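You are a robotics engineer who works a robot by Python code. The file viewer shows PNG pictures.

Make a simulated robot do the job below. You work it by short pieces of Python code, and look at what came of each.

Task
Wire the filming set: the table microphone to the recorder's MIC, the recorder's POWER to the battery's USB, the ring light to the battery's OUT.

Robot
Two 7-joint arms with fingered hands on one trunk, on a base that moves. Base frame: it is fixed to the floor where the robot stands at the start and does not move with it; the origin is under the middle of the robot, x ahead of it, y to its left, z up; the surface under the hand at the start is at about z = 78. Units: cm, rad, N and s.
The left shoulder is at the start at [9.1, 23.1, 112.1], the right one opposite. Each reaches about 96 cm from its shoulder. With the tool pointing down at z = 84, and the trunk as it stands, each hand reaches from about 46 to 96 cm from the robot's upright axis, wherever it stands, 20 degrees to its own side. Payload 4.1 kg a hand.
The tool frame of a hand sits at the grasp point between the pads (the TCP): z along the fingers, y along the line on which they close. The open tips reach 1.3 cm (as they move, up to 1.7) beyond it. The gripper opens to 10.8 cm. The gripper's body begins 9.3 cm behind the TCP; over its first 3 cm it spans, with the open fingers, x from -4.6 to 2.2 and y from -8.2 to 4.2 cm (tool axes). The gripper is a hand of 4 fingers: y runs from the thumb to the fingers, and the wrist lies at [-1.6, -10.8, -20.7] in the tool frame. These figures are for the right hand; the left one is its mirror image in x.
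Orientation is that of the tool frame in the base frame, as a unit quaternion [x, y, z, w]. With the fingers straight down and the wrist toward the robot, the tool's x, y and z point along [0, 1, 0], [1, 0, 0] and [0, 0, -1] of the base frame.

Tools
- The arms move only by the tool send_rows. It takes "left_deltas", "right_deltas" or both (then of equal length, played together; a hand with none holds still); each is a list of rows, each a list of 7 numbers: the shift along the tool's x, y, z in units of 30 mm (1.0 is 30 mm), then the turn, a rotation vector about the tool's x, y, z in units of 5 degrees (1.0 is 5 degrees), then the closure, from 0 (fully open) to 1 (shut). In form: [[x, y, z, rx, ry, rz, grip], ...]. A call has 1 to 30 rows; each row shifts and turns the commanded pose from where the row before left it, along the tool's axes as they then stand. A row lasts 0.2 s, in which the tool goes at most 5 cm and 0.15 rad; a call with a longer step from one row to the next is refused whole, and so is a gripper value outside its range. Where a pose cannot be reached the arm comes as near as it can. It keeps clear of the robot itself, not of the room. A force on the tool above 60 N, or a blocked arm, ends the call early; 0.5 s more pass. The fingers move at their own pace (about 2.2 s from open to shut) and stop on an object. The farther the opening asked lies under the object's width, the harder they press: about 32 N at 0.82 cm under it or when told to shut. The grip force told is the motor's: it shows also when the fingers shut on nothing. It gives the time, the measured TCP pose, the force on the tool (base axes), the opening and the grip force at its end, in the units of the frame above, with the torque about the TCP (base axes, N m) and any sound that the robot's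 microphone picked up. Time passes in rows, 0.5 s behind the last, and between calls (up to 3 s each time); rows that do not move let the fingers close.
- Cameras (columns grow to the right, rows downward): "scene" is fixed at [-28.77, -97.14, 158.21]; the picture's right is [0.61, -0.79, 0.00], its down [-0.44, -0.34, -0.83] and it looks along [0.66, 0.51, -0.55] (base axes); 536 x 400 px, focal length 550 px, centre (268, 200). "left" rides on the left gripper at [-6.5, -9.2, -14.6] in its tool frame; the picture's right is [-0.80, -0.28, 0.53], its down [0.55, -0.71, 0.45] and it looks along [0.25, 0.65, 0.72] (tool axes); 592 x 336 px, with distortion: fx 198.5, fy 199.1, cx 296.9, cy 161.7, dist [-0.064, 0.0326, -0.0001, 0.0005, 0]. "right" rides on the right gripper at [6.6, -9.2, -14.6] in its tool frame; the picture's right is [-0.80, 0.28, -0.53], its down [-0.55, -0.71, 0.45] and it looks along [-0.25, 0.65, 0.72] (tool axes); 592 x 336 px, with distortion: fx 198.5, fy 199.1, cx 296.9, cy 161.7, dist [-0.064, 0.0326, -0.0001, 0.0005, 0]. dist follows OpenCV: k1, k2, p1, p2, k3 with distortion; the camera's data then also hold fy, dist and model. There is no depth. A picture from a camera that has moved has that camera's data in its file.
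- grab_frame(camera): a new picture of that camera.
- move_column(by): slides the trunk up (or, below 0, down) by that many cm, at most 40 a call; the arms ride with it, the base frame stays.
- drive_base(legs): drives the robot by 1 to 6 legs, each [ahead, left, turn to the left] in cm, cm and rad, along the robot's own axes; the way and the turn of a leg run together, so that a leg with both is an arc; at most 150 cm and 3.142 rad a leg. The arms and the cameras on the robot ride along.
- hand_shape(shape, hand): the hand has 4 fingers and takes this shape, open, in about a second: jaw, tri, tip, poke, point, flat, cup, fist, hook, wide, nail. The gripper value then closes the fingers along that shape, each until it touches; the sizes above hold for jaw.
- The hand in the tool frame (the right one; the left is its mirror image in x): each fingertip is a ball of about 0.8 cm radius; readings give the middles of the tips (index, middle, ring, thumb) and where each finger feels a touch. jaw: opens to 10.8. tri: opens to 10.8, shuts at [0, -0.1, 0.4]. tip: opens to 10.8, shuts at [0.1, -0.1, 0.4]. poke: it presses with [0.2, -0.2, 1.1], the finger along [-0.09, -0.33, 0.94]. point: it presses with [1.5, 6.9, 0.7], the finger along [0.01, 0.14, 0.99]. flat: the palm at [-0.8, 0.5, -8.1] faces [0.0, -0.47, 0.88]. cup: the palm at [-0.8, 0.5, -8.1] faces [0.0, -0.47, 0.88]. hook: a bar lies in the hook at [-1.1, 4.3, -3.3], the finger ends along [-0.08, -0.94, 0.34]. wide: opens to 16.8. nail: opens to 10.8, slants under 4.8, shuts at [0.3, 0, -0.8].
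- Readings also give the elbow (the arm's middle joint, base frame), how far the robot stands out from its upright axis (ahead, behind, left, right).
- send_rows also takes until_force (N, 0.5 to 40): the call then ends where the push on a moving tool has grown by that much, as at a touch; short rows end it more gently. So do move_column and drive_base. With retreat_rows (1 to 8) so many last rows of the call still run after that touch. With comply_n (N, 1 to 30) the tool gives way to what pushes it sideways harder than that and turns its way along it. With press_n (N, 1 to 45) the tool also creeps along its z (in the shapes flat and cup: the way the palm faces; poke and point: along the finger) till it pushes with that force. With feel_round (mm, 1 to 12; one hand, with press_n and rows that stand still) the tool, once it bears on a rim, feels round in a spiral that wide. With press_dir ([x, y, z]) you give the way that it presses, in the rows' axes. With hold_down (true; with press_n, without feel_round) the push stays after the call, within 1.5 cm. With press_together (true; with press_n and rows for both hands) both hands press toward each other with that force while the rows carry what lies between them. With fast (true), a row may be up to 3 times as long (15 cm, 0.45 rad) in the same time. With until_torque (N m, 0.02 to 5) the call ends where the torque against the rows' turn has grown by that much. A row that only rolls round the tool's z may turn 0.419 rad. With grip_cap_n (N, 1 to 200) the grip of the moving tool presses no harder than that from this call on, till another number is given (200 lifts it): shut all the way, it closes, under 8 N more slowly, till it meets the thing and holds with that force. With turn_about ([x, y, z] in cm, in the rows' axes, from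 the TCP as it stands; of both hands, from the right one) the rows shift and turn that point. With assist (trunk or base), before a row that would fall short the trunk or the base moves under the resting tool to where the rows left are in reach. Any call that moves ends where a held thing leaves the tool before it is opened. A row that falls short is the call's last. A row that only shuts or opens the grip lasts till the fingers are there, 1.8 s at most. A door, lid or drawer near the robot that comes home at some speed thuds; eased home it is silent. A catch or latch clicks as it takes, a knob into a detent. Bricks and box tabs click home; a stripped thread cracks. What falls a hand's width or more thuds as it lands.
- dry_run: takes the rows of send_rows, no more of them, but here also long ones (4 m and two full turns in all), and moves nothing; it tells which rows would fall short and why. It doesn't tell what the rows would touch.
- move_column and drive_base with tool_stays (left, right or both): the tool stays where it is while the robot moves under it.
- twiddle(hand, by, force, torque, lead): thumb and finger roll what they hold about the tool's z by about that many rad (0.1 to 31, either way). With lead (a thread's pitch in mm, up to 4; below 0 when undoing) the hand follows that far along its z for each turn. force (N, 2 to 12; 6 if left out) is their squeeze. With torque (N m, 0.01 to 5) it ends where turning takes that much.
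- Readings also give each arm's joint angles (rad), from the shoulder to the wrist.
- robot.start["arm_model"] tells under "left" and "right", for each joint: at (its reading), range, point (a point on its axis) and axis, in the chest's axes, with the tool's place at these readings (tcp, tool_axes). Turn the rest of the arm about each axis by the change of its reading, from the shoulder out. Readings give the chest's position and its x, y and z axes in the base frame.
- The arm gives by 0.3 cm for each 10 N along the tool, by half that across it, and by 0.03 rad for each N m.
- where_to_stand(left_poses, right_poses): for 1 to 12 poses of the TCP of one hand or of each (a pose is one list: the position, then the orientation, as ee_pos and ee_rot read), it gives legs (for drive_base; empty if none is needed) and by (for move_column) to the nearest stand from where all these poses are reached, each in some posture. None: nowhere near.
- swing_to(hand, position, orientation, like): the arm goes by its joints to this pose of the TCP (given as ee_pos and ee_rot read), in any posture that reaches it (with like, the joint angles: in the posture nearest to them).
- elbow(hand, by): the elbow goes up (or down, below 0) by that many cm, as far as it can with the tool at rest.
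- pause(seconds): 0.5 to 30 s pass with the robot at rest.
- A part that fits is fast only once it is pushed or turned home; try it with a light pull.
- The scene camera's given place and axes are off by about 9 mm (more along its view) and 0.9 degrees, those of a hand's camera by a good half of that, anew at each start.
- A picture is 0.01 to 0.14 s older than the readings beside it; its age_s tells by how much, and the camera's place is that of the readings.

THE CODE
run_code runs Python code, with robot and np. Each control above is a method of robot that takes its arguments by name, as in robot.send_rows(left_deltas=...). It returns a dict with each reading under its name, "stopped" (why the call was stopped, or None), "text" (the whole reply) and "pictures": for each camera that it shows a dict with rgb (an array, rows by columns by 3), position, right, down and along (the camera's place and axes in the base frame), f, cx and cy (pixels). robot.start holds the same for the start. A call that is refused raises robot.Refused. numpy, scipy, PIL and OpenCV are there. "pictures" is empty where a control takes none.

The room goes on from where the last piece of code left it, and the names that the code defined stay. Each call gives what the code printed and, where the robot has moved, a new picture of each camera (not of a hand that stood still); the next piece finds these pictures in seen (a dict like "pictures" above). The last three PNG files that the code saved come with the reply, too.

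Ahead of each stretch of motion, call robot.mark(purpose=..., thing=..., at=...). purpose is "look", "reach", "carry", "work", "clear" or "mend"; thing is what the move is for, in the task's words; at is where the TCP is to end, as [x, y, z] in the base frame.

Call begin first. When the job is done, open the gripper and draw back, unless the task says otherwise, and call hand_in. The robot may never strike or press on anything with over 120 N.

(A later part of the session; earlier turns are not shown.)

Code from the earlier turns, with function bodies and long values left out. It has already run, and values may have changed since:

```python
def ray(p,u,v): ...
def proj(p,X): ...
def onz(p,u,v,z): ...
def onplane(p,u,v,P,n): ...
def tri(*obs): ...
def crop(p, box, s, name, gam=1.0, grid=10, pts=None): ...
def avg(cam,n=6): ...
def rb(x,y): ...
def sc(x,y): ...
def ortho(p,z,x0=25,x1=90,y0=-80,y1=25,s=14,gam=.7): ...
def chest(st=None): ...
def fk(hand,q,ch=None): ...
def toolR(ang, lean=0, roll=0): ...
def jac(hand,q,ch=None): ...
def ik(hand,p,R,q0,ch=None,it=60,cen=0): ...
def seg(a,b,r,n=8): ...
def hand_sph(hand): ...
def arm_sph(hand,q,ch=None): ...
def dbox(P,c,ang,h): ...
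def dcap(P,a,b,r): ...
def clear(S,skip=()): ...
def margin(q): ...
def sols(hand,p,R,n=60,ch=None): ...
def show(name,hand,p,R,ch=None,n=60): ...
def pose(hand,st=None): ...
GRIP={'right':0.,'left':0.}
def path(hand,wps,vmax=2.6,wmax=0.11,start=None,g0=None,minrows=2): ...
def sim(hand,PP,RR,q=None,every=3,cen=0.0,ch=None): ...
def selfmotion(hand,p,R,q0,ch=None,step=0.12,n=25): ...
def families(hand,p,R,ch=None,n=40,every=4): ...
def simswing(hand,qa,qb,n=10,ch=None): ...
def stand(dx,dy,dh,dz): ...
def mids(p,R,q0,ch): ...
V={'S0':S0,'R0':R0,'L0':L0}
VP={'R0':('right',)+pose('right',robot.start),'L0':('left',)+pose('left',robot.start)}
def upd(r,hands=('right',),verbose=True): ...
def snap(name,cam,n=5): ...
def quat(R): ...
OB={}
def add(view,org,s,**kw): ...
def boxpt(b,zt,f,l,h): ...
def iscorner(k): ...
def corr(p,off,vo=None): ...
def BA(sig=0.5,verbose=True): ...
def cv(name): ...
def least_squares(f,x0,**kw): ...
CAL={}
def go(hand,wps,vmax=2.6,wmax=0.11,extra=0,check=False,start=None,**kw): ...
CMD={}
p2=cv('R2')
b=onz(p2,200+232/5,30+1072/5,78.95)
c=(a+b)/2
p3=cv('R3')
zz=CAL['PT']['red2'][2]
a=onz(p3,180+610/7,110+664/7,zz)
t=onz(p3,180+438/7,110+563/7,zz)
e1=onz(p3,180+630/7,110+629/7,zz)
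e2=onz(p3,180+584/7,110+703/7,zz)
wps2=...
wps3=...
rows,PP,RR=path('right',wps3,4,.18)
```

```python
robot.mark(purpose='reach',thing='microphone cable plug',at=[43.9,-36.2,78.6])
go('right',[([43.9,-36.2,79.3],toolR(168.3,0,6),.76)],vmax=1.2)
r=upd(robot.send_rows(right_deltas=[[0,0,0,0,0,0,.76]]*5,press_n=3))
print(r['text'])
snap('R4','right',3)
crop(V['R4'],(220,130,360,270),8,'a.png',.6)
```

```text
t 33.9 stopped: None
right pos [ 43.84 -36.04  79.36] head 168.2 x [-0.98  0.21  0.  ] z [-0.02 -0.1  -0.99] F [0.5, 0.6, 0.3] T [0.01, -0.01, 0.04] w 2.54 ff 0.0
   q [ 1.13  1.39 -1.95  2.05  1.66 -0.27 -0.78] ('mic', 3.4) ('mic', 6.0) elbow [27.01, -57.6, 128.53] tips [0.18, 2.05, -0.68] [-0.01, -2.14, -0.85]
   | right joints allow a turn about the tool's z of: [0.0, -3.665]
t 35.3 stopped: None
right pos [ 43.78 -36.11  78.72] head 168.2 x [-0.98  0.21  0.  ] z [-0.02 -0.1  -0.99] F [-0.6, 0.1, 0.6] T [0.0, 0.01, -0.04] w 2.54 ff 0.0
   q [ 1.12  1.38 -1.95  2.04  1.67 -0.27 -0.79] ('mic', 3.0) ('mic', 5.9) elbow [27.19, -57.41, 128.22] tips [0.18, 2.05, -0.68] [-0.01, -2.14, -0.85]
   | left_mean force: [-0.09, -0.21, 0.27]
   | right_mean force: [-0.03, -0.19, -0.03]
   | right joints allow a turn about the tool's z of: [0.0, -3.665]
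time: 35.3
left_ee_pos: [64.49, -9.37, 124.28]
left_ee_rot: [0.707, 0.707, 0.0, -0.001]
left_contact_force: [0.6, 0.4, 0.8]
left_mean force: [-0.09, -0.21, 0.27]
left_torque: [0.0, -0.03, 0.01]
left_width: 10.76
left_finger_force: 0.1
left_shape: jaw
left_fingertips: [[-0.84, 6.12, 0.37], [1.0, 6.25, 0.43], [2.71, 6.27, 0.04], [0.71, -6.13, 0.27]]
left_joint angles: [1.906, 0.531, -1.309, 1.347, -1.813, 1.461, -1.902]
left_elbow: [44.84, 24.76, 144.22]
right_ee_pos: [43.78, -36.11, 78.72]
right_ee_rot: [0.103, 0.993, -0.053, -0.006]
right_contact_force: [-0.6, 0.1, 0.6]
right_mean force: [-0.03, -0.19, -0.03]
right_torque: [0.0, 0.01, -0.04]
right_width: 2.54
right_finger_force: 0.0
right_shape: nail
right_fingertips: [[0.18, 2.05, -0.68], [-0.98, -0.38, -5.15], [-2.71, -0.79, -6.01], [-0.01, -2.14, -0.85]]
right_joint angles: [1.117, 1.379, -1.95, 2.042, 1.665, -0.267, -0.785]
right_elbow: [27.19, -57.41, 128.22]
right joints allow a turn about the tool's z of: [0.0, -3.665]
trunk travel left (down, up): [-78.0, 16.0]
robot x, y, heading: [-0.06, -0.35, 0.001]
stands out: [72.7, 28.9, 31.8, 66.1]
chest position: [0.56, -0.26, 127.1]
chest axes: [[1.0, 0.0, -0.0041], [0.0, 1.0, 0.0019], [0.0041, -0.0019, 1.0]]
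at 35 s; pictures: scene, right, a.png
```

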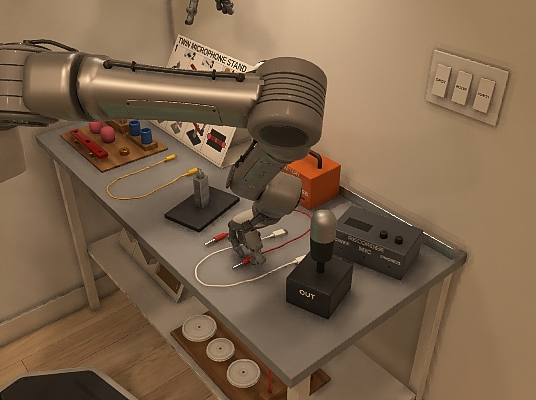

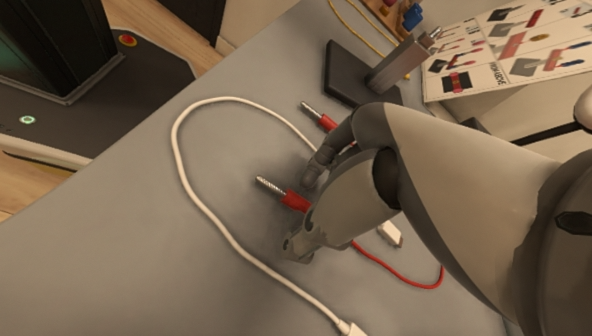

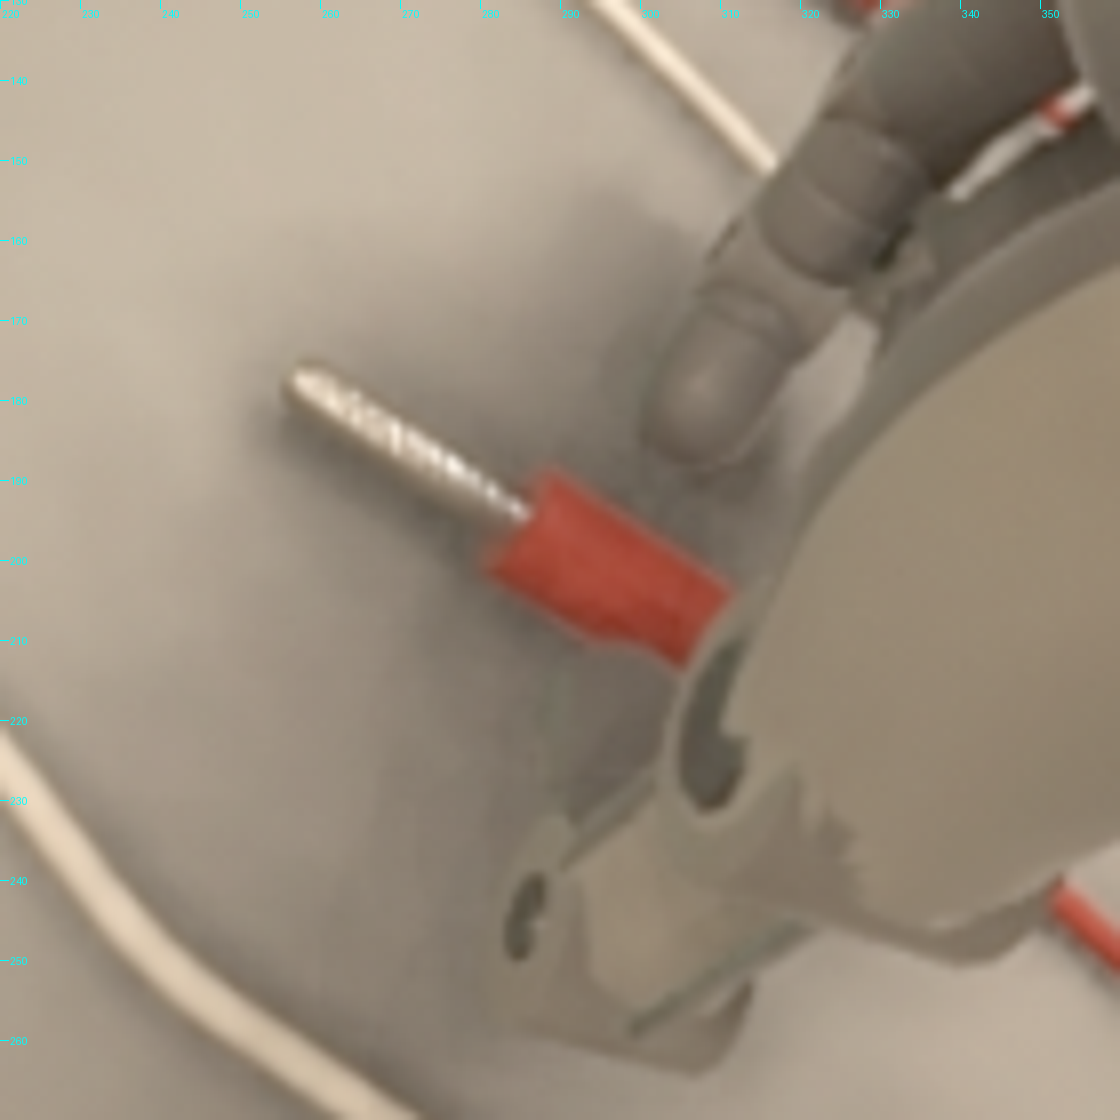

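```python
r=upd(robot.send_rows(right_deltas=[[0,0,0,0,0,0,.76]]*6,press_n=3))
if r['right_mean force'][2]>1 or r['right_contact_force'][2]>2:
    r=upd(robot.send_rows(right_deltas=[[0,0,0,0,0,0,1]]*5,press_n=3,grip_cap_n=5)); GRIP['right']=1
    snap('R5','right',3)
    crop(V['R5'],(220,130,360,270),8,'a.png',.6)
```

```text
t 36.9 stopped: None
right pos [ 43.7  -36.13  78.31] head 168.2 x [-0.98  0.21  0.  ] z [-0.02 -0.1  -0.99] F [-0.3, 0.0, 2.3] T [0.05, -0.01, -0.01] w 2.59 ff 0.1
   q [ 1.11  1.37 -1.95  2.03  1.67 -0.26 -0.79] ('mic', 2.8) ('mic', 5.9) elbow [27.01, -57.12, 127.9] tips [0.21, 2.02, -0.81] [-0.01, -2.14, -0.85]
   | left_mean force: [-0.02, -0.13, 0.25]
   | right_mean force: [0.05, 0.22, 0.43]
   | right_touch: [[0.62, 1.8, 0.1], -, -, -]
   | right joints allow a turn about the tool's z of: [0.0, -3.665]
t 39.5 stopped: None
right pos [ 43.94 -36.21  78.14] head 168.2 x [-0.98  0.21  0.  ] z [-0.02 -0.1  -0.99] F [0.5, -0.2, 3.3] T [0.01, 0.0, -0.01] w 1.07 ff 4.6
   q [ 1.1   1.37 -1.95  2.03  1.67 -0.26 -0.79] ('mic', 2.7) ('mic', 5.9) elbow [27.12, -57.32, 128.04] tips [0.34, 1.31, -0.89] [0.21, -1.14, -0.9]
   | left_mean force: [-0.2, 0.0, -0.2]
   | right_mean force: [0.05, -0.07, 2.96]
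   | right_touch: [[0.36, 0.87, -0.6], -, -, [0.1, -0.57, -0.87]]
   | right joints allow a turn about the tool's z of: [0.0, -3.665]
at 40 s; pictures: scene, right, a.png
```

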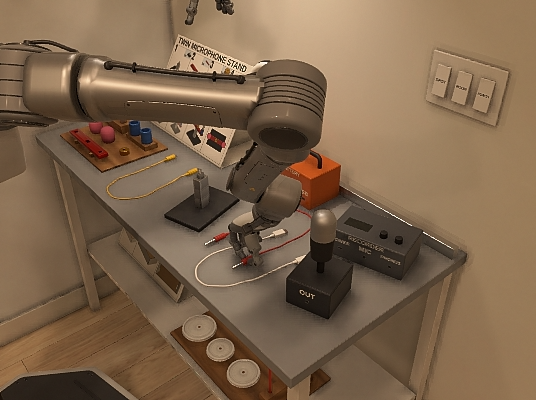

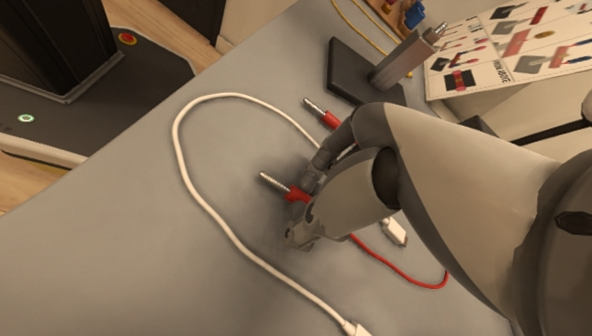

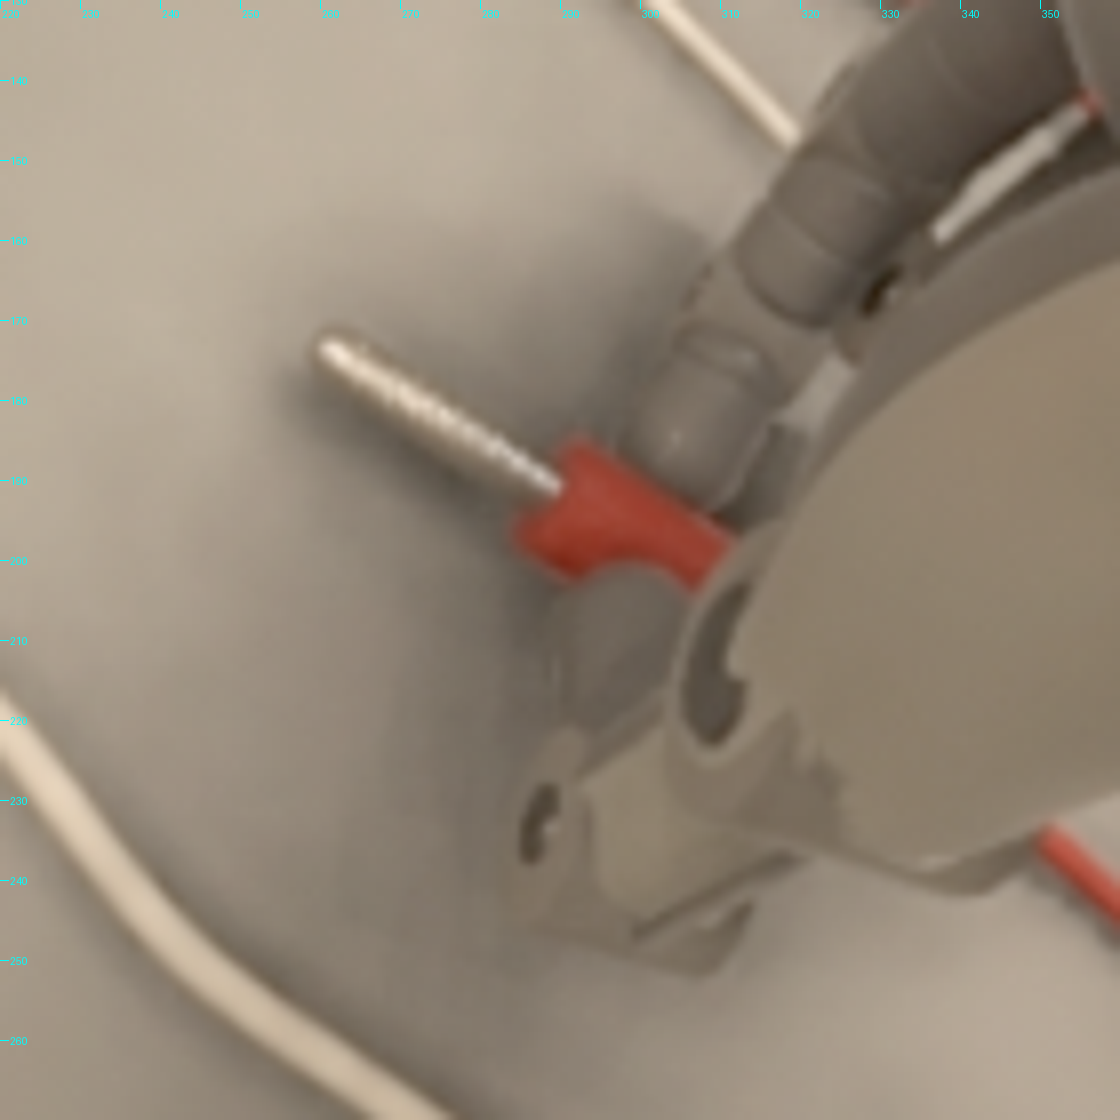

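```python
robot.mark(purpose='carry',thing='microphone cable plug to the recorder MIC',at=[53.5,-57.6,80.3])
p,R=pose('right'); up=R.T@np.array([0,0,1.])
rows=[list(map(float,np.r_[up*s/3,0,0,0,1])) for s in (.5,.8,.8,.8,1.2,1.4,1.0)]
r=upd(robot.send_rows(right_deltas=rows,grip_cap_n=14))
snap('R6','right',4);snap('S6','scene',2)
crop(V['R6'],(220,130,360,270),8,'a.png',.6)
crop(V['S6'],(190,170,350,310),8,'b.png',.7)
```

```text
t 41.4 stopped: None
right pos [ 43.67 -36.15  84.43] head 168.2 x [-0.98  0.21 -0.  ] z [-0.02 -0.1  -0.99] F [-0.6, -0.1, -0.4] T [0.03, 0.01, 0.03] w 0.87 ff 14.2
   q [ 1.19  1.49 -1.9   2.16  1.69 -0.37 -0.76] ('mic', 6.0) ('mic', 6.8) elbow [24.39, -58.73, 131.69] tips [0.33, 1.22, -0.87] [0.17, -1.07, -0.88]
   | right_touch: [[0.28, 0.72, -0.54], -, -, [0.04, -0.65, -0.74]]
   | right joints allow a turn about the tool's z of: [0.0, -3.665]
at 41 s; pictures: scene, right, a.png, b.png
```

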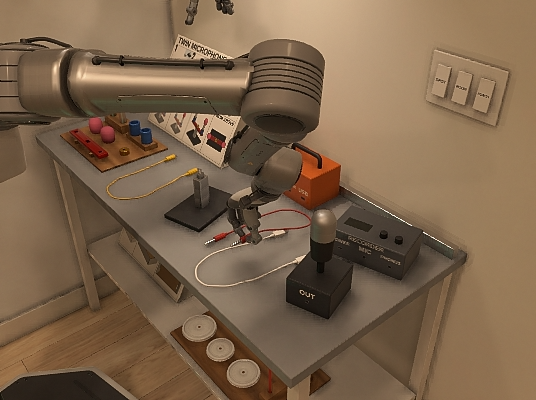

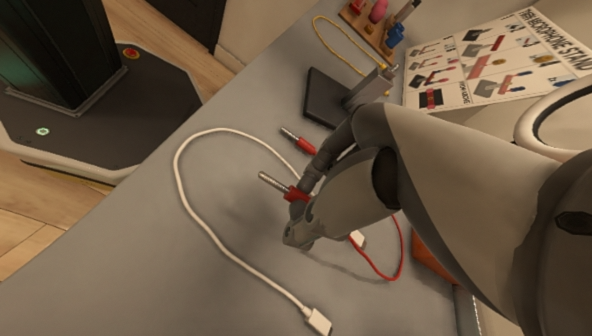

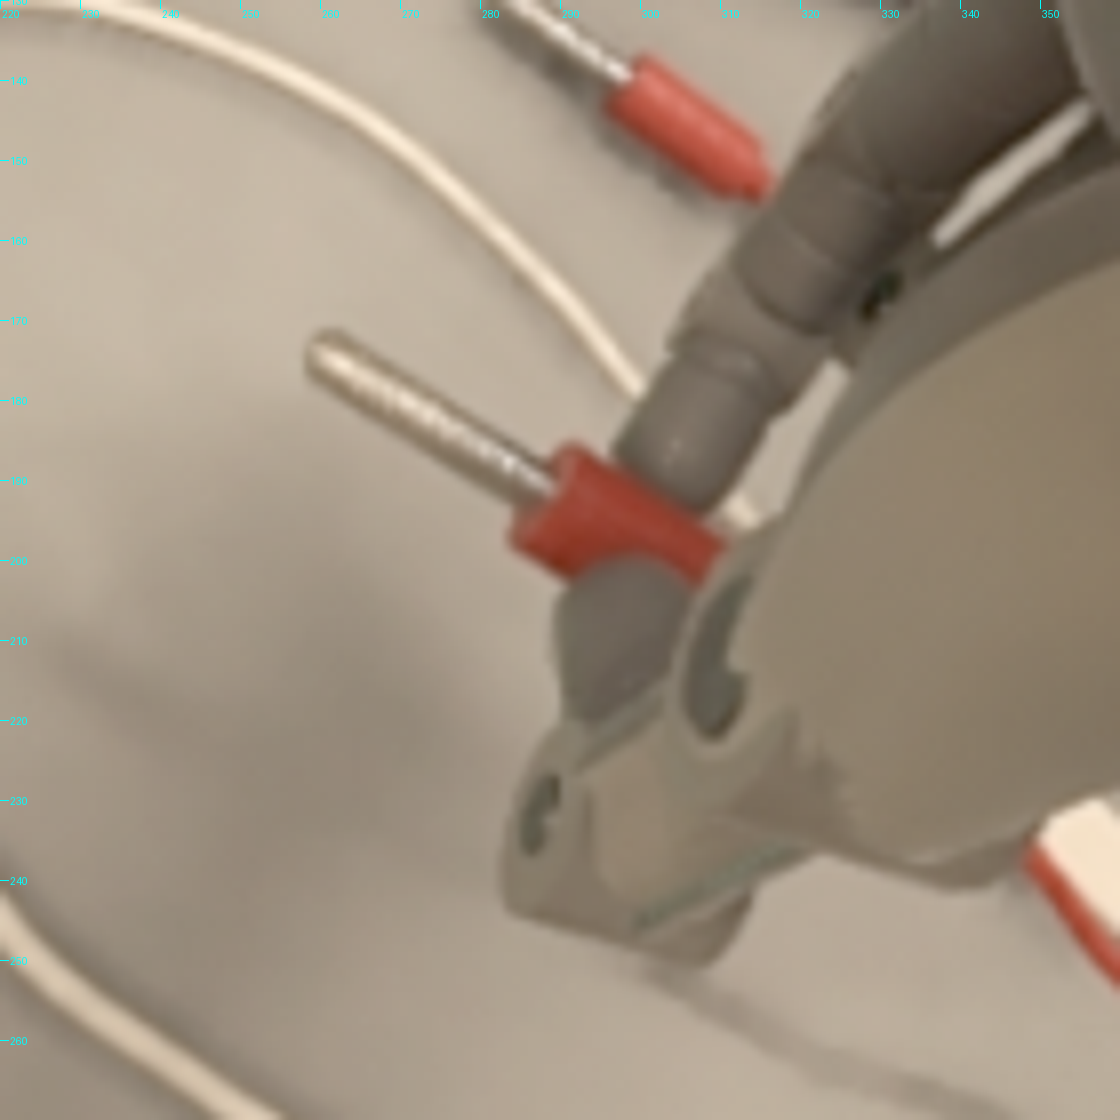

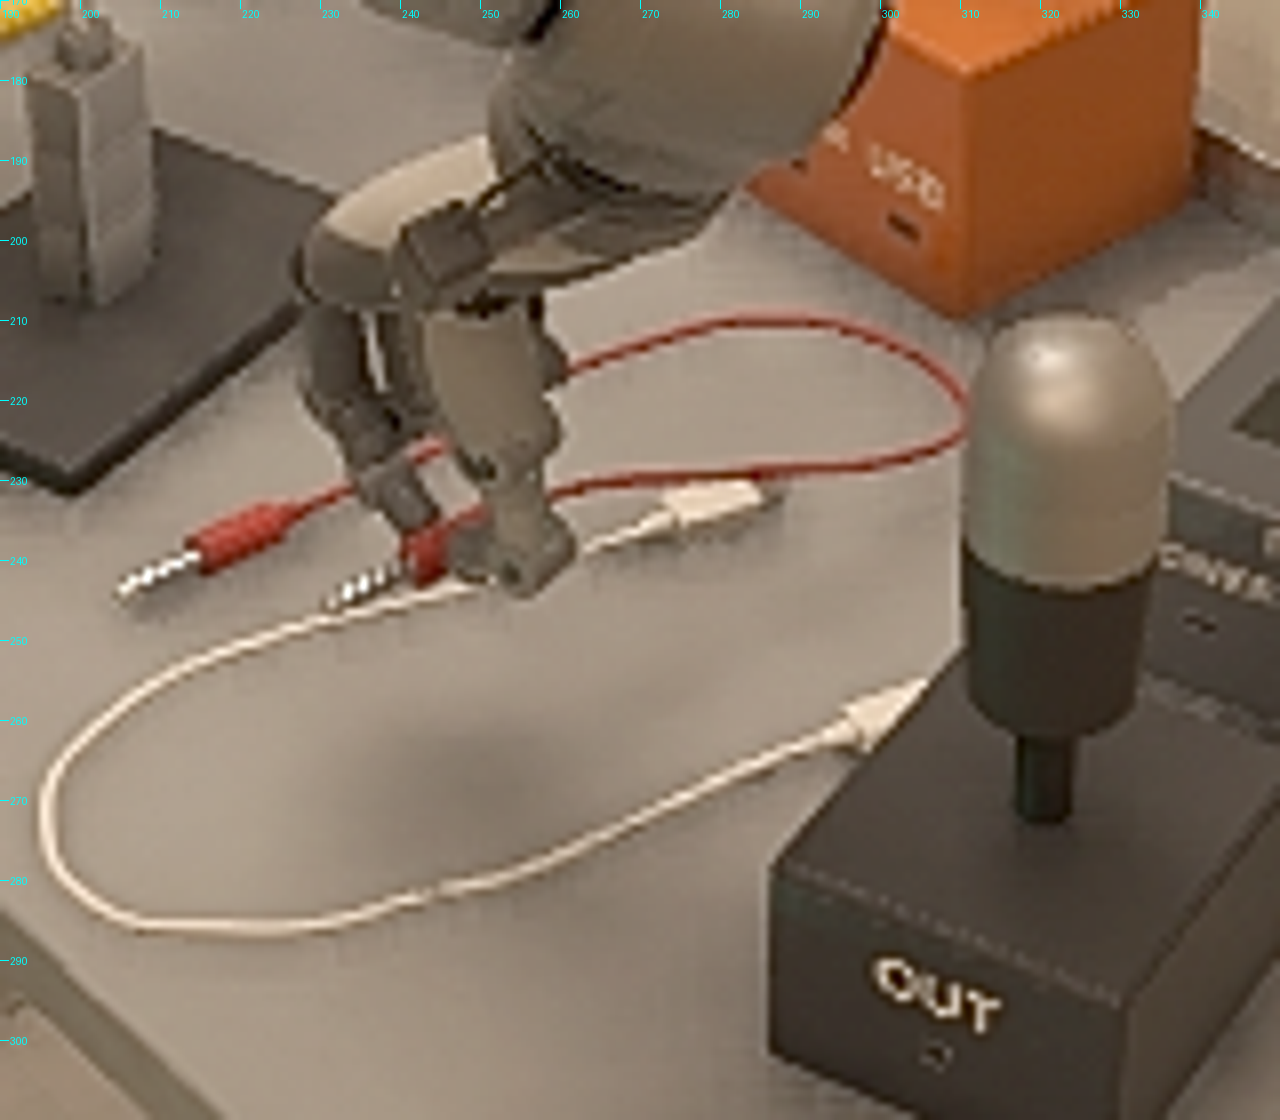

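```python
add('R4',(220,130),8,red2=(285,370))
EXTRA=[lambda g,PT:np.array([(PT['red1'][2]-78.71)/.1,(PT['red2'][2]-78.71)/.08])]
BA()
def inhand(name):
    h,p,R=VP[name]; c=corr(V[name],CAL['cam'+name[0]]); q=dict(c)
    q['position']=R.T@(c['position']-p)
    for k in('right','down','along'): q[k]=R.T@c[k]
    return q
for n,tp,bf in [('R5',(312,338),(548,485)),('R6',(309,339),(543,486))]:
    c=inhand(n); print(c['position'],onz(c,220+tp[0]/8,130+tp[1]/8,-.6),onz(c,220+bf[0]/8,130+bf[1]/8,-.6))
wps=[([45.5,-35,92],toolR(155,0,6),1),([50,-34,97],toolR(95,0,4),1),([54,-38,97],toolR(35,0,0),1),([54.5,-44,94],toolR(8,0,0),1)]
go('right',wps,check=True)
```

```text
S0 rms 0.31 [] 
R0 rms 0.32 [] [ 0.   -0.02 -0.02]
L0 rms 0.43 [('lPOW', [0.1, -1.3])] [ 0.   -0.03  0.01]
R1 rms 0.32 [] [-0.01  0.   -0.02]
R2 rms 0.49 [('pFR', [1.6, -0.2]), ('y2tip', [-1.1, 0.2])] [0.01 0.05 0.01]
L1 rms 0.32 [] [ 0.02  0.02 -0.01]
R3 rms 0.25 [] [-0.04 -0.    0.02]
R4 rms 0.06 [] [ 0.02 -0.01 -0.  ]
camS [ 0.12  0.25 -0.91] [0.   0.12 0.09] sd [0.32 0.28 0.39]
camR [ 0.1  -0.06  0.38] [-0.04 -0.41  0.21] sd [0.11 0.13 0.15]
camL [-0.05 -0.28  0.09] [ 0.05 -0.19 -0.18] sd [0.22 0.22 0.17]
zt [78.49] sd [0.16]
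b [ 70.5  -28.81 -12.51  14.69  10.71   9.27] sd [0.17 0.16 0.26 0.07 0.08 0.07]
l [ 73.65 -15.21 -12.54   9.63  10.77   6.32] sd [0.2  0.19 0.44 0.08 0.22 0.09]
r [ 58.15 -57.63   3.56  17.62  10.57   6.85] sd [0.13 0.13 0.33 0.1  0.1  0.09]
m [ 38.99 -55.35   5.59   9.66  10.63   6.41] sd [0.1  0.1  0.32 0.07 0.08 0.11]
bOUT [ 71.6  -23.87  80.79] [5.06 2.31]
bCHG [ 70.51 -28.79  80.87] [0.02 2.38]
bUSB [ 69.44 -33.61  80.81] [-4.92  2.32]
lPOW [ 73.68 -15.05  80.8 ] [0.17 2.31]
rPOW [ 57.78 -51.69  80.79] [5.95 2.3 ]
rMIC [ 58.15 -57.62  80.88] [0.01 2.39]
rPHO [ 58.53 -63.66  80.93] [-6.04  2.44]
mOUT [ 38.99 -55.34  80.83] [0.01 2.34]
{'brdB': [69.92, 16.58, 78.79], 'brdF': [49.23, 21.91, 78.25], 'cardF': [71.42, -3.43, 78.03], 'dsp1': [60.7, -50.52, 85.42], 'dsp2': [61.01, -56.43, 85.53], 'dsp3': [63.82, -56.22, 85.59], 'dsp4': [63.31, -50.39, 85.71], 'pBL': [60.82, -7.74, 79.51], 'pBR': [61.67, -18.82, 79.14], 'pFL': [44.32, -8.64, 79.14], 'pFR': [45.25, -19.77, 79.1], 'red1': [42.03, -24.48, 78.69], 'red2': [39.54, -35.24, 78.73], 'wh1': [58.01, -36.67, 78.63], 'y1tip': [66.52, 0.57, 78.61], 'y2tip': [67.69, 10.38, 79.49]}
[  6.43  -8.98 -14.34] [ 4.49  0.02 -0.6 ] [ 1.52  0.04 -0.6 ]
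[  6.41  -8.92 -14.41] [ 4.51  0.13 -0.6 ] [ 1.55  0.14 -0.6 ]
3 [ 44.6 -35.5  88.9] [ 1.26  1.56 -1.9   2.22  1.61 -0.39 -0.54] 0.0 ('mic', 8.5) ('mic', 9.1) [ 23. -59. 134.]
6 [ 46.  -34.8  92.9] [ 1.28  1.62 -1.88  2.3   1.31 -0.39 -0.07] 0.0 ('mic', 11.6) ('mic', 11.7) [ 21. -60. 135.]
9 [ 47.3 -34.4  94.9] [ 1.17  1.65 -1.78  2.34  0.92 -0.44  0.51] 0.0 ('mic', 13.6) ('mic', 12.9) [ 19. -60. 135.]
12 [ 48.4 -34.2  96.3] [ 1.08  1.65 -1.67  2.37  0.67 -0.58  0.96] 0.0 ('mic', 15.5) ('mic', 14.2) [ 19. -60. 134.]
15 [ 49.5 -34.   96.9] [ 1.04  1.62 -1.61  2.4   0.55 -0.77  1.31] 0.0 ('mic', 17.1) ('mic', 15.4) [ 20. -60. 133.]
18 [ 50.7 -34.1  97. ] [ 1.03  1.56 -1.57  2.41  0.51 -0.99  1.6 ] 0.0 ('mic', 18.4) ('mic', 15.8) [ 22. -60. 131.]
21 [ 51.9 -34.8  97. ] [ 1.04  1.49 -1.55  2.4   0.53 -1.21  1.83] 0.0 ('mic', 19.3) ('mic', 15.5) [ 24. -59. 130.]
24 [ 53.1 -36.1  97. ] [ 1.06  1.42 -1.53  2.37  0.61 -1.41  2.05] 0.0 ('mic', 19.2) ('mic', 14.5) [ 26. -58. 129.]
27 [ 53.9 -37.6  97. ] [ 1.07  1.37 -1.5   2.33  0.71 -1.57  2.25] 0.0 ('mic', 19.0) ('mic', 12.7) [ 28. -57. 128.]
30 [ 54.3 -40.2  96.1] [ 1.07  1.33 -1.48  2.24  0.83 -1.67  2.43] 0.0 ('mic', 18.1) ('mic', 10.2) [ 29. -57. 127.]
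33 [ 54.5 -43.7  94.2] [ 1.04  1.32 -1.46  2.14  0.92 -1.7   2.56] 0.02 ('mic', 16.3) ('mic', 7.3) [ 29. -57. 127.]
34 [ 54.5 -44.   94. ] [ 1.04  1.32 -1.46  2.13  0.93 -1.7   2.57] 0.0 ('mic', 16.1) ('mic', 7.1) [ 29. -57. 127.]
at 41 s; pictures: none, as the robot has not moved
```

```python
go('right',wps,wmax=.128)
snap('R7','right',5);snap('S7','scene',2)
crop(V['R7'],(0,0,592,336),3,'a.png',.6,grid=20)
crop(V['S7'],(180,110,430,320),6,'b.png',.7)
```

```text
t 48.0 stopped: None
right pos [ 54.67 -43.91  94.09] head 7.9 x [0.99 0.14 0.01] z [ 0.01  0.   -1.  ] F [0.9, 0.0, -0.8] T [0.02, 0.0, -0.01] w 0.88 ff 14.4
   q [ 1.08  1.33 -1.49  2.15  0.94 -1.7   2.59] ('mic', 16.5) ('mic', 7.1) elbow [28.66, -56.63, 126.94] tips [0.33, 1.22, -0.87] [0.23, -1.25, -0.89]
   | right_touch: [[0.27, 0.69, -0.55], -, -, [0.09, -0.61, -0.54]]
   | right joints allow a turn about the tool's z of: [0.524, -1.92]
at 48 s; pictures: scene, right, a.png, b.png
```

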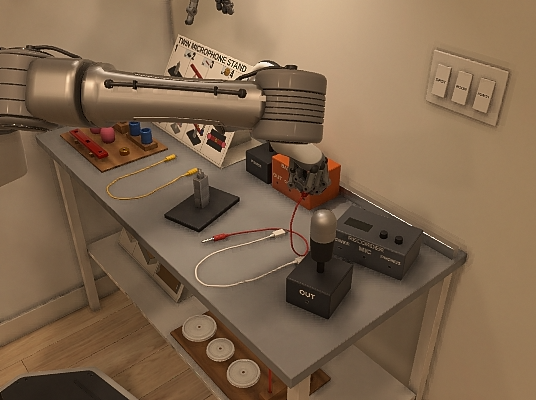

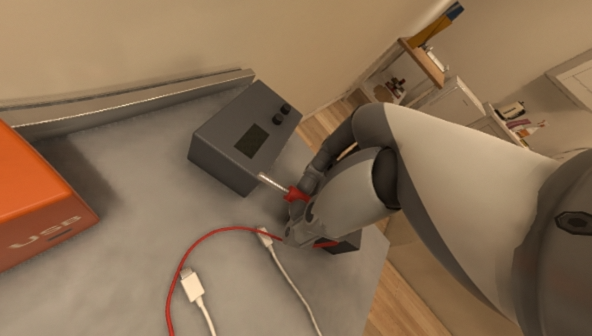

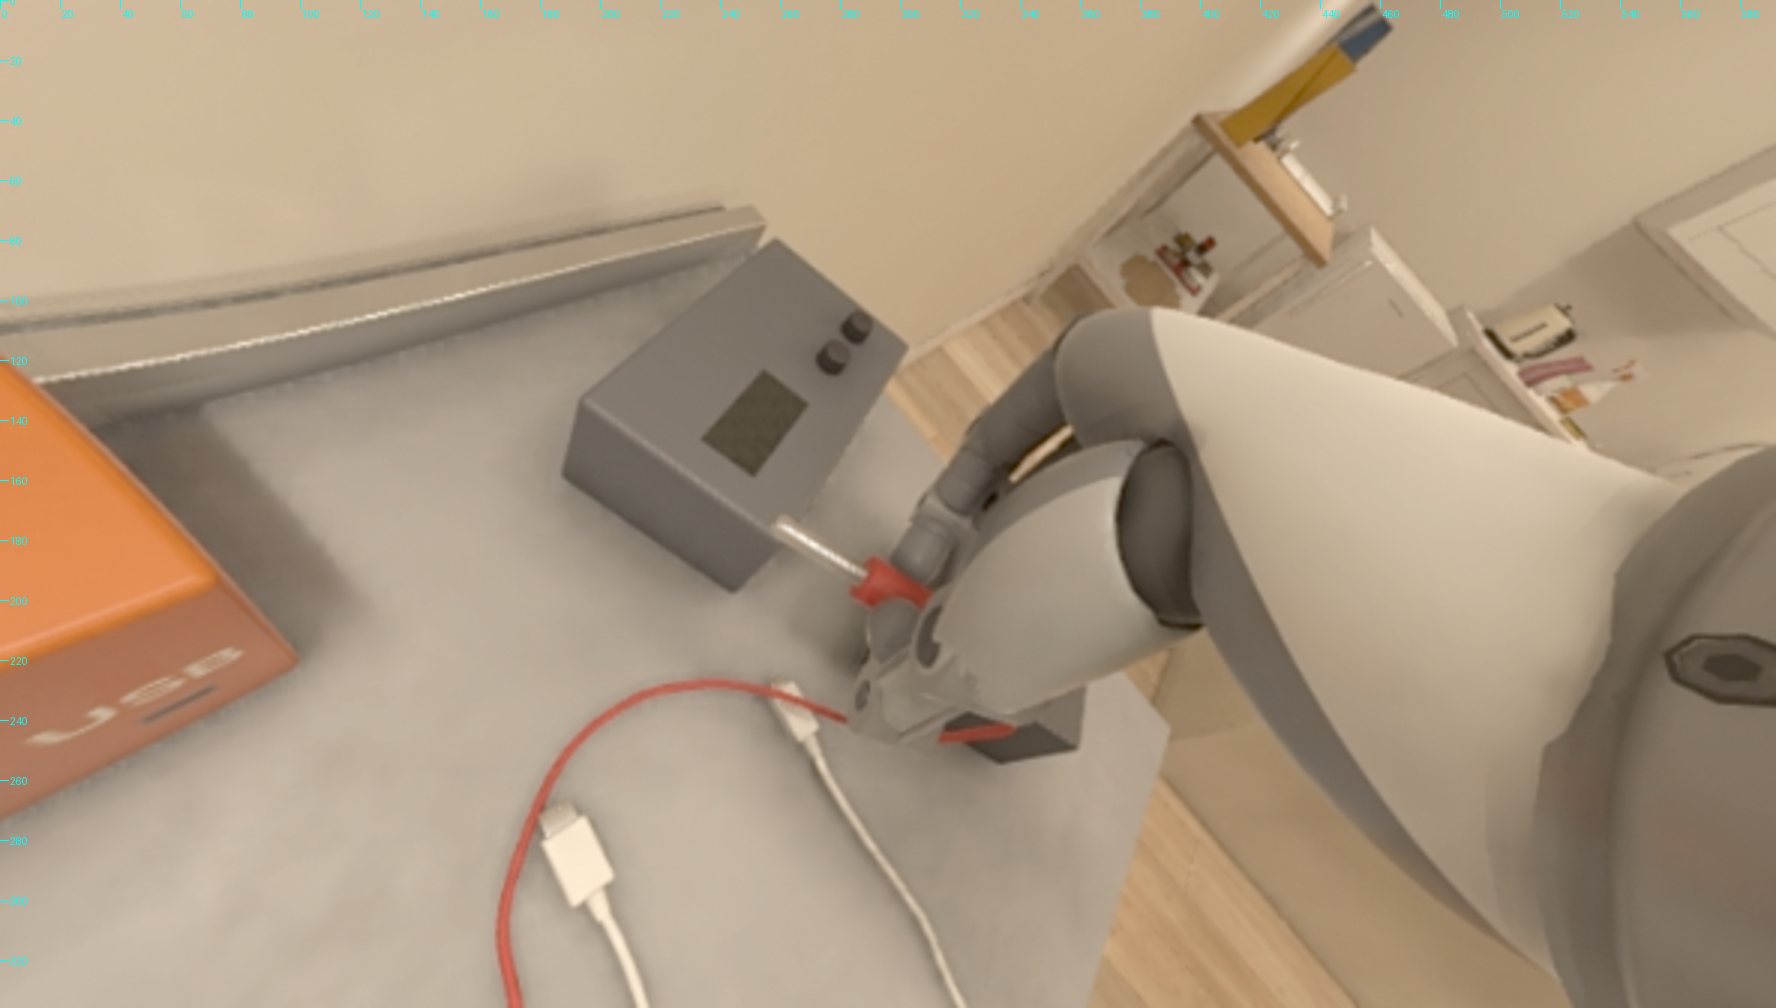

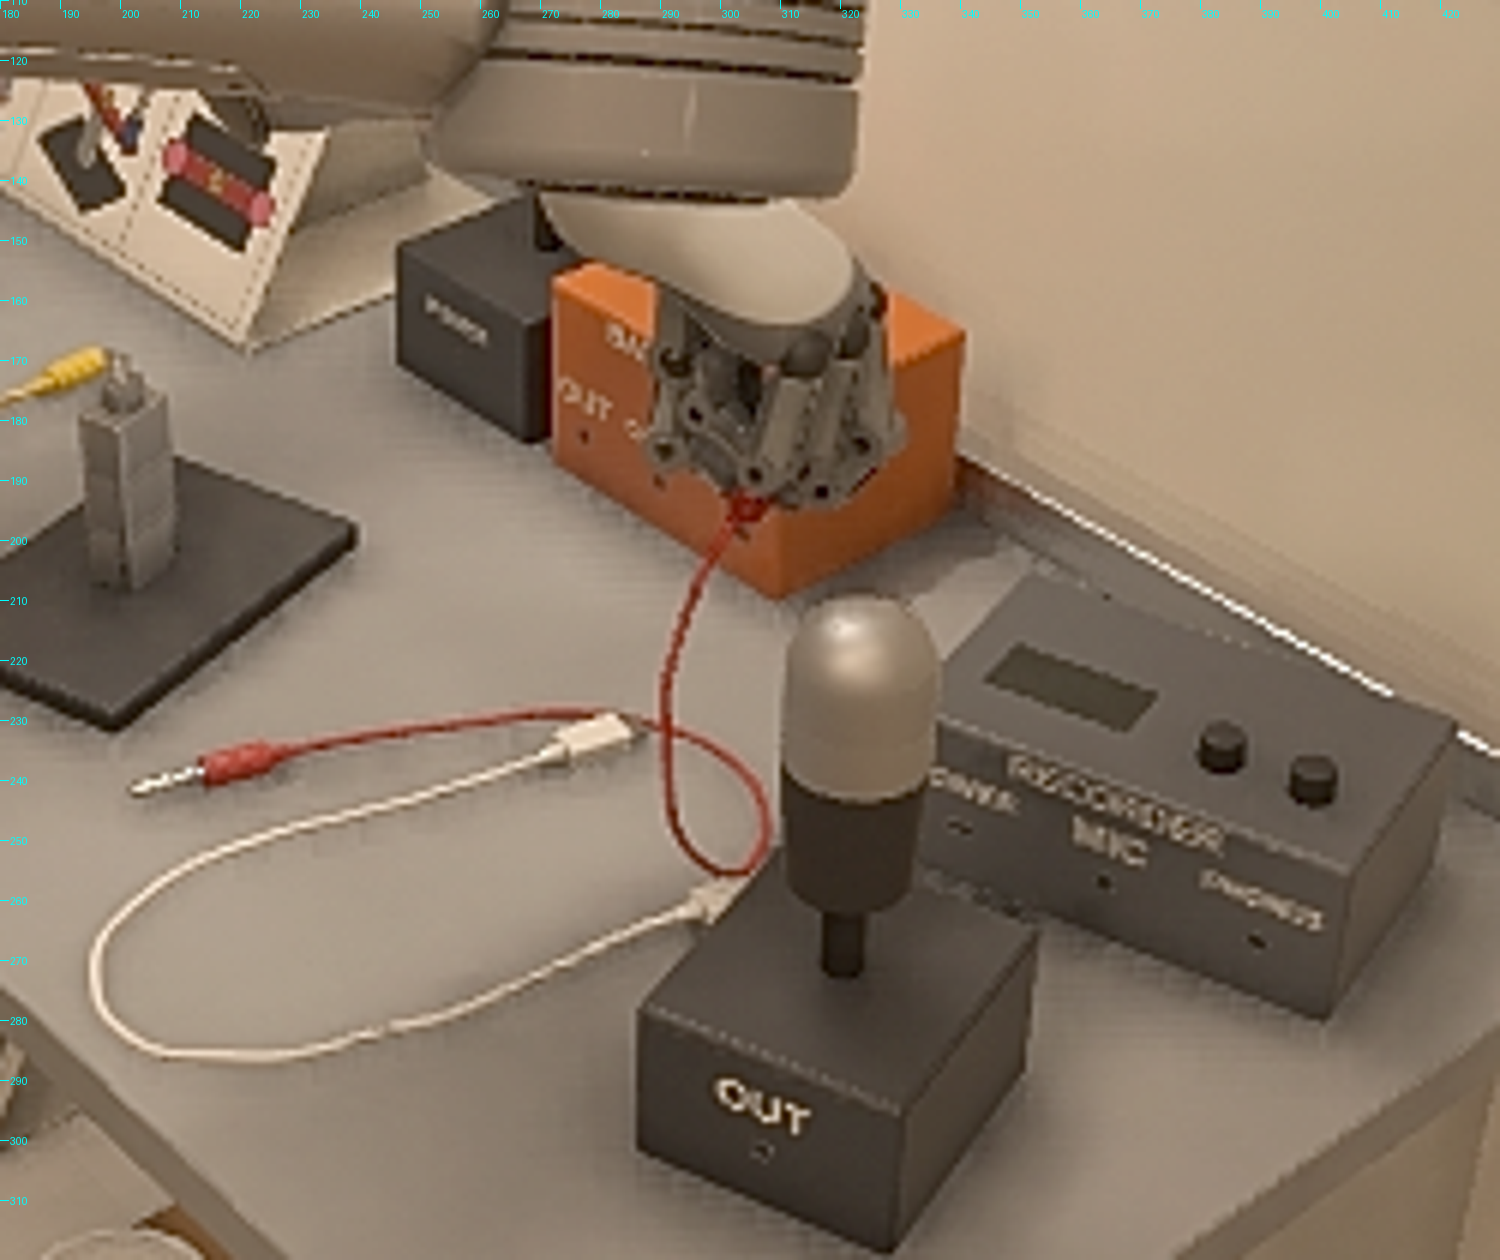

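```python
crop(V['R7'],(175,70,335,220),9,'a.png',.6)
crop(V['R7'],(0,170,220,320),7,'b.png',.8)
```

```text
at 48 s; pictures: a.png, b.png
```

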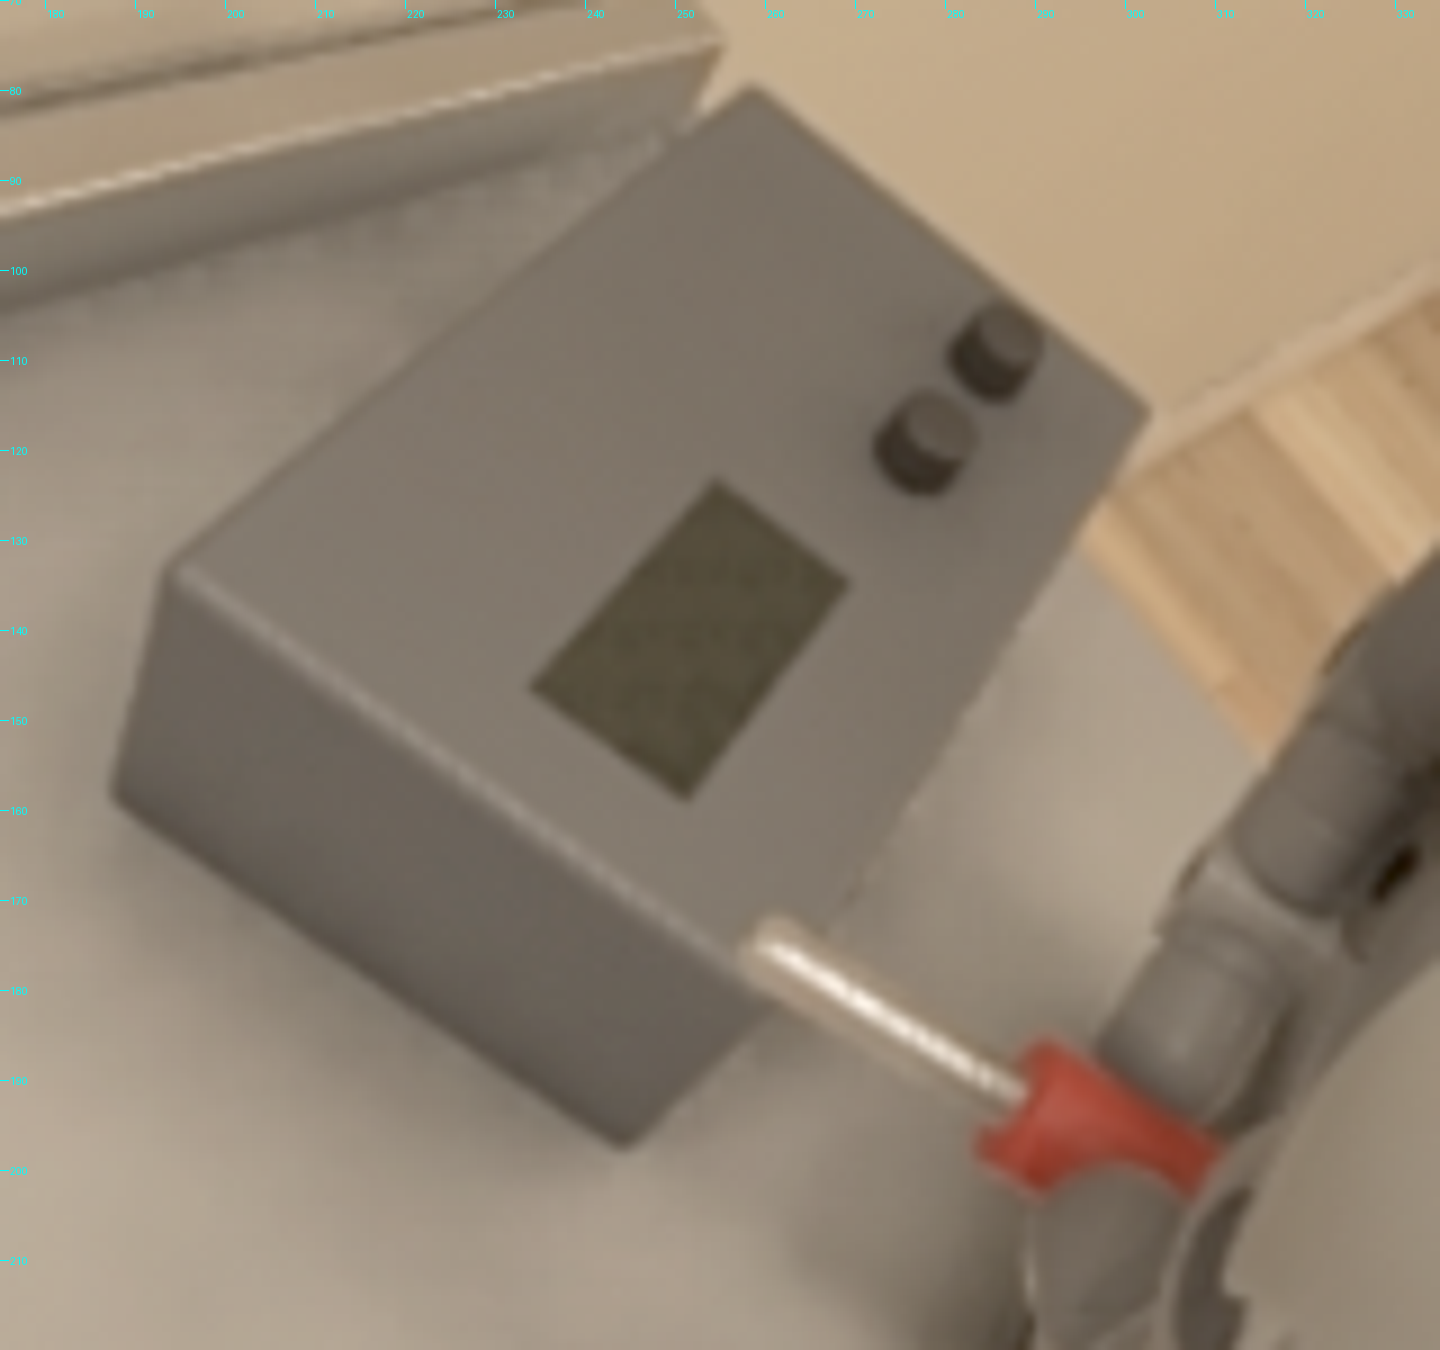

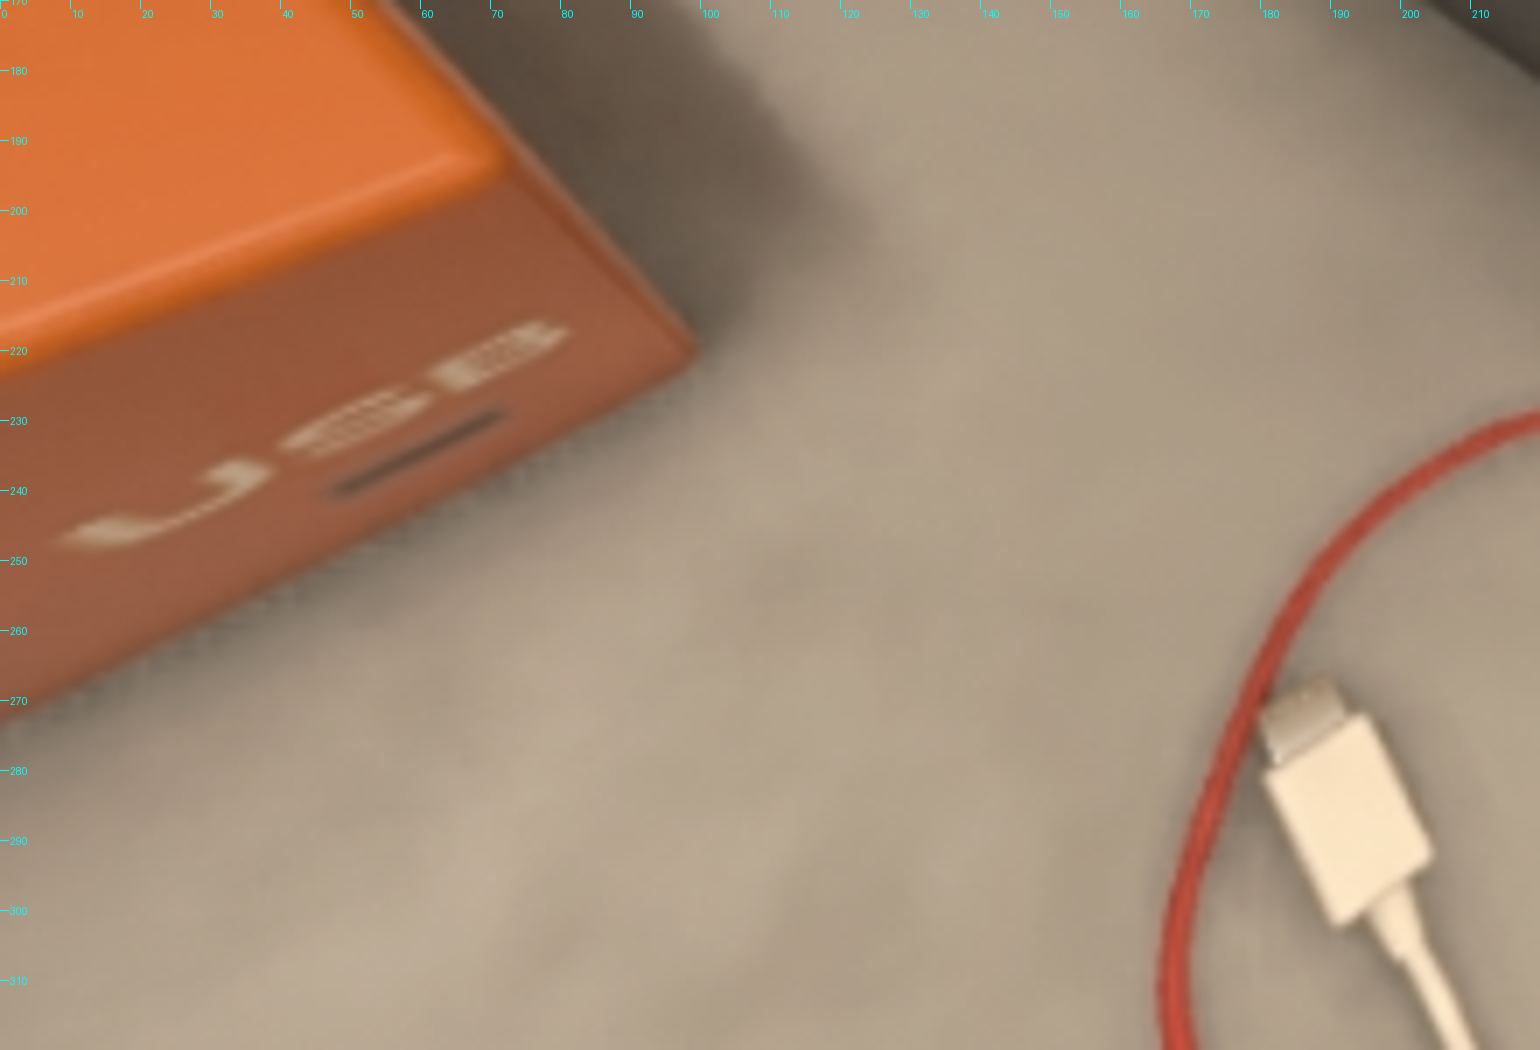

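```python
add('R7',(175,70),9,rBTL=(168,568),rBBL=(108,800),rFBL=(625,1153),rBTR=(753,83),rFTR=(1153,411),dsp4=(526,688),dsp1=(688,804),dsp2=(853,581),dsp3=(716,476))
add('R7',(0,170),7,bFTR=(500,163),bFBR=(700,352),bUSB=(419,453))
_boxpt=boxpt
def boxpt(b,zt,f,l,h):
    # sockets sit on the true face, 0.12 in front of the bevelled corners
    return _boxpt(b,zt,f-(0.12 if (f==0 and abs(abs(l)-b[3]/2)>1e-6) else 0),l,h)
BA()
c=inhand('R7'); tipT=onz(c,175+745/9,70+938/9,-.6); bfT=onz(c,175+1012/9,70+1098/9,-.6); print(tipT,bfT)
```

```text
S0 rms 0.29 [] 
R0 rms 0.31 [] [ 0.01 -0.01 -0.03]
L0 rms 0.33 [] [-0.   -0.02  0.01]
R1 rms 0.31 [] [-0.    0.01 -0.02]
R2 rms 0.48 [('pFR', [1.6, -0.2]), ('y2tip', [-1.1, 0.1])] [0.02 0.05 0.01]
L1 rms 0.33 [] [ 0.02  0.02 -0.  ]
R3 rms 0.24 [] [-0.04 -0.01  0.02]
R4 rms 0.07 [] [ 0.02 -0.02 -0.01]
R7 rms 0.25 [] [-0.02 -0.01  0.02]
camS [ 0.1   0.22 -1.05] [-0.    0.13  0.11] sd [0.31 0.27 0.37]
camR [ 0.16 -0.1   0.38] [-0.07 -0.45  0.23] sd [0.1  0.1  0.14]
camL [-0.1  -0.34  0.12] [ 0.   -0.23 -0.19] sd [0.2  0.2  0.16]
zt [78.4] sd [0.15]
b [ 70.63 -28.77 -12.47  14.73  10.71   9.3 ] sd [0.11 0.11 0.25 0.07 0.08 0.07]
l [ 73.76 -15.14 -12.53   9.65  10.79   6.35] sd [0.14 0.14 0.43 0.07 0.22 0.08]
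r [ 58.24 -57.62   3.62  17.65  10.63   6.88] sd [0.09 0.08 0.25 0.08 0.07 0.07]
m [ 39.03 -55.35   5.59   9.67  10.65   6.46] sd [0.07 0.07 0.31 0.07 0.08 0.1 ]
bOUT [ 71.61 -23.83  80.83] [5.04 2.43]
bCHG [ 70.52 -28.75  80.9 ] [0.  2.5]
bUSB [ 69.45 -33.59  80.81] [-4.96  2.41]
lPOW [ 73.67 -14.97  80.83] [0.14 2.43]
rPOW [ 57.74 -51.7   80.84] [5.94 2.44]
rMIC [ 58.12 -57.63  80.92] [0.   2.52]
rPHO [ 58.5  -63.67  80.96] [-6.05  2.56]
mOUT [ 38.91 -55.37  80.89] [-0.01  2.49]
{'brdB': [70.05, 16.75, 78.7], 'brdF': [49.3, 22.06, 78.19], 'cardF': [71.5, -3.35, 77.99], 'dsp1': [60.63, -50.53, 85.51], 'dsp2': [61.03, -56.43, 85.53], 'dsp3': [63.94, -56.22, 85.52], 'dsp4': [63.56, -50.35, 85.48], 'pBL': [60.88, -7.67, 79.5], 'pBR': [61.74, -18.76, 79.11], 'pFL': [44.36, -8.55, 79.09], 'pFR': [45.3, -19.7, 79.06], 'red1': [42.06, -24.44, 78.68], 'red2': [39.57, -35.2, 78.73], 'wh1': [58.07, -36.64, 78.59], 'y1tip': [66.58, 0.65, 78.59], 'y2tip': [67.81, 10.54, 79.41]}
[ 4.44 -0.03 -0.6 ] [ 1.5   0.04 -0.6 ]
at 48 s; pictures: none, as the robot has not moved
```

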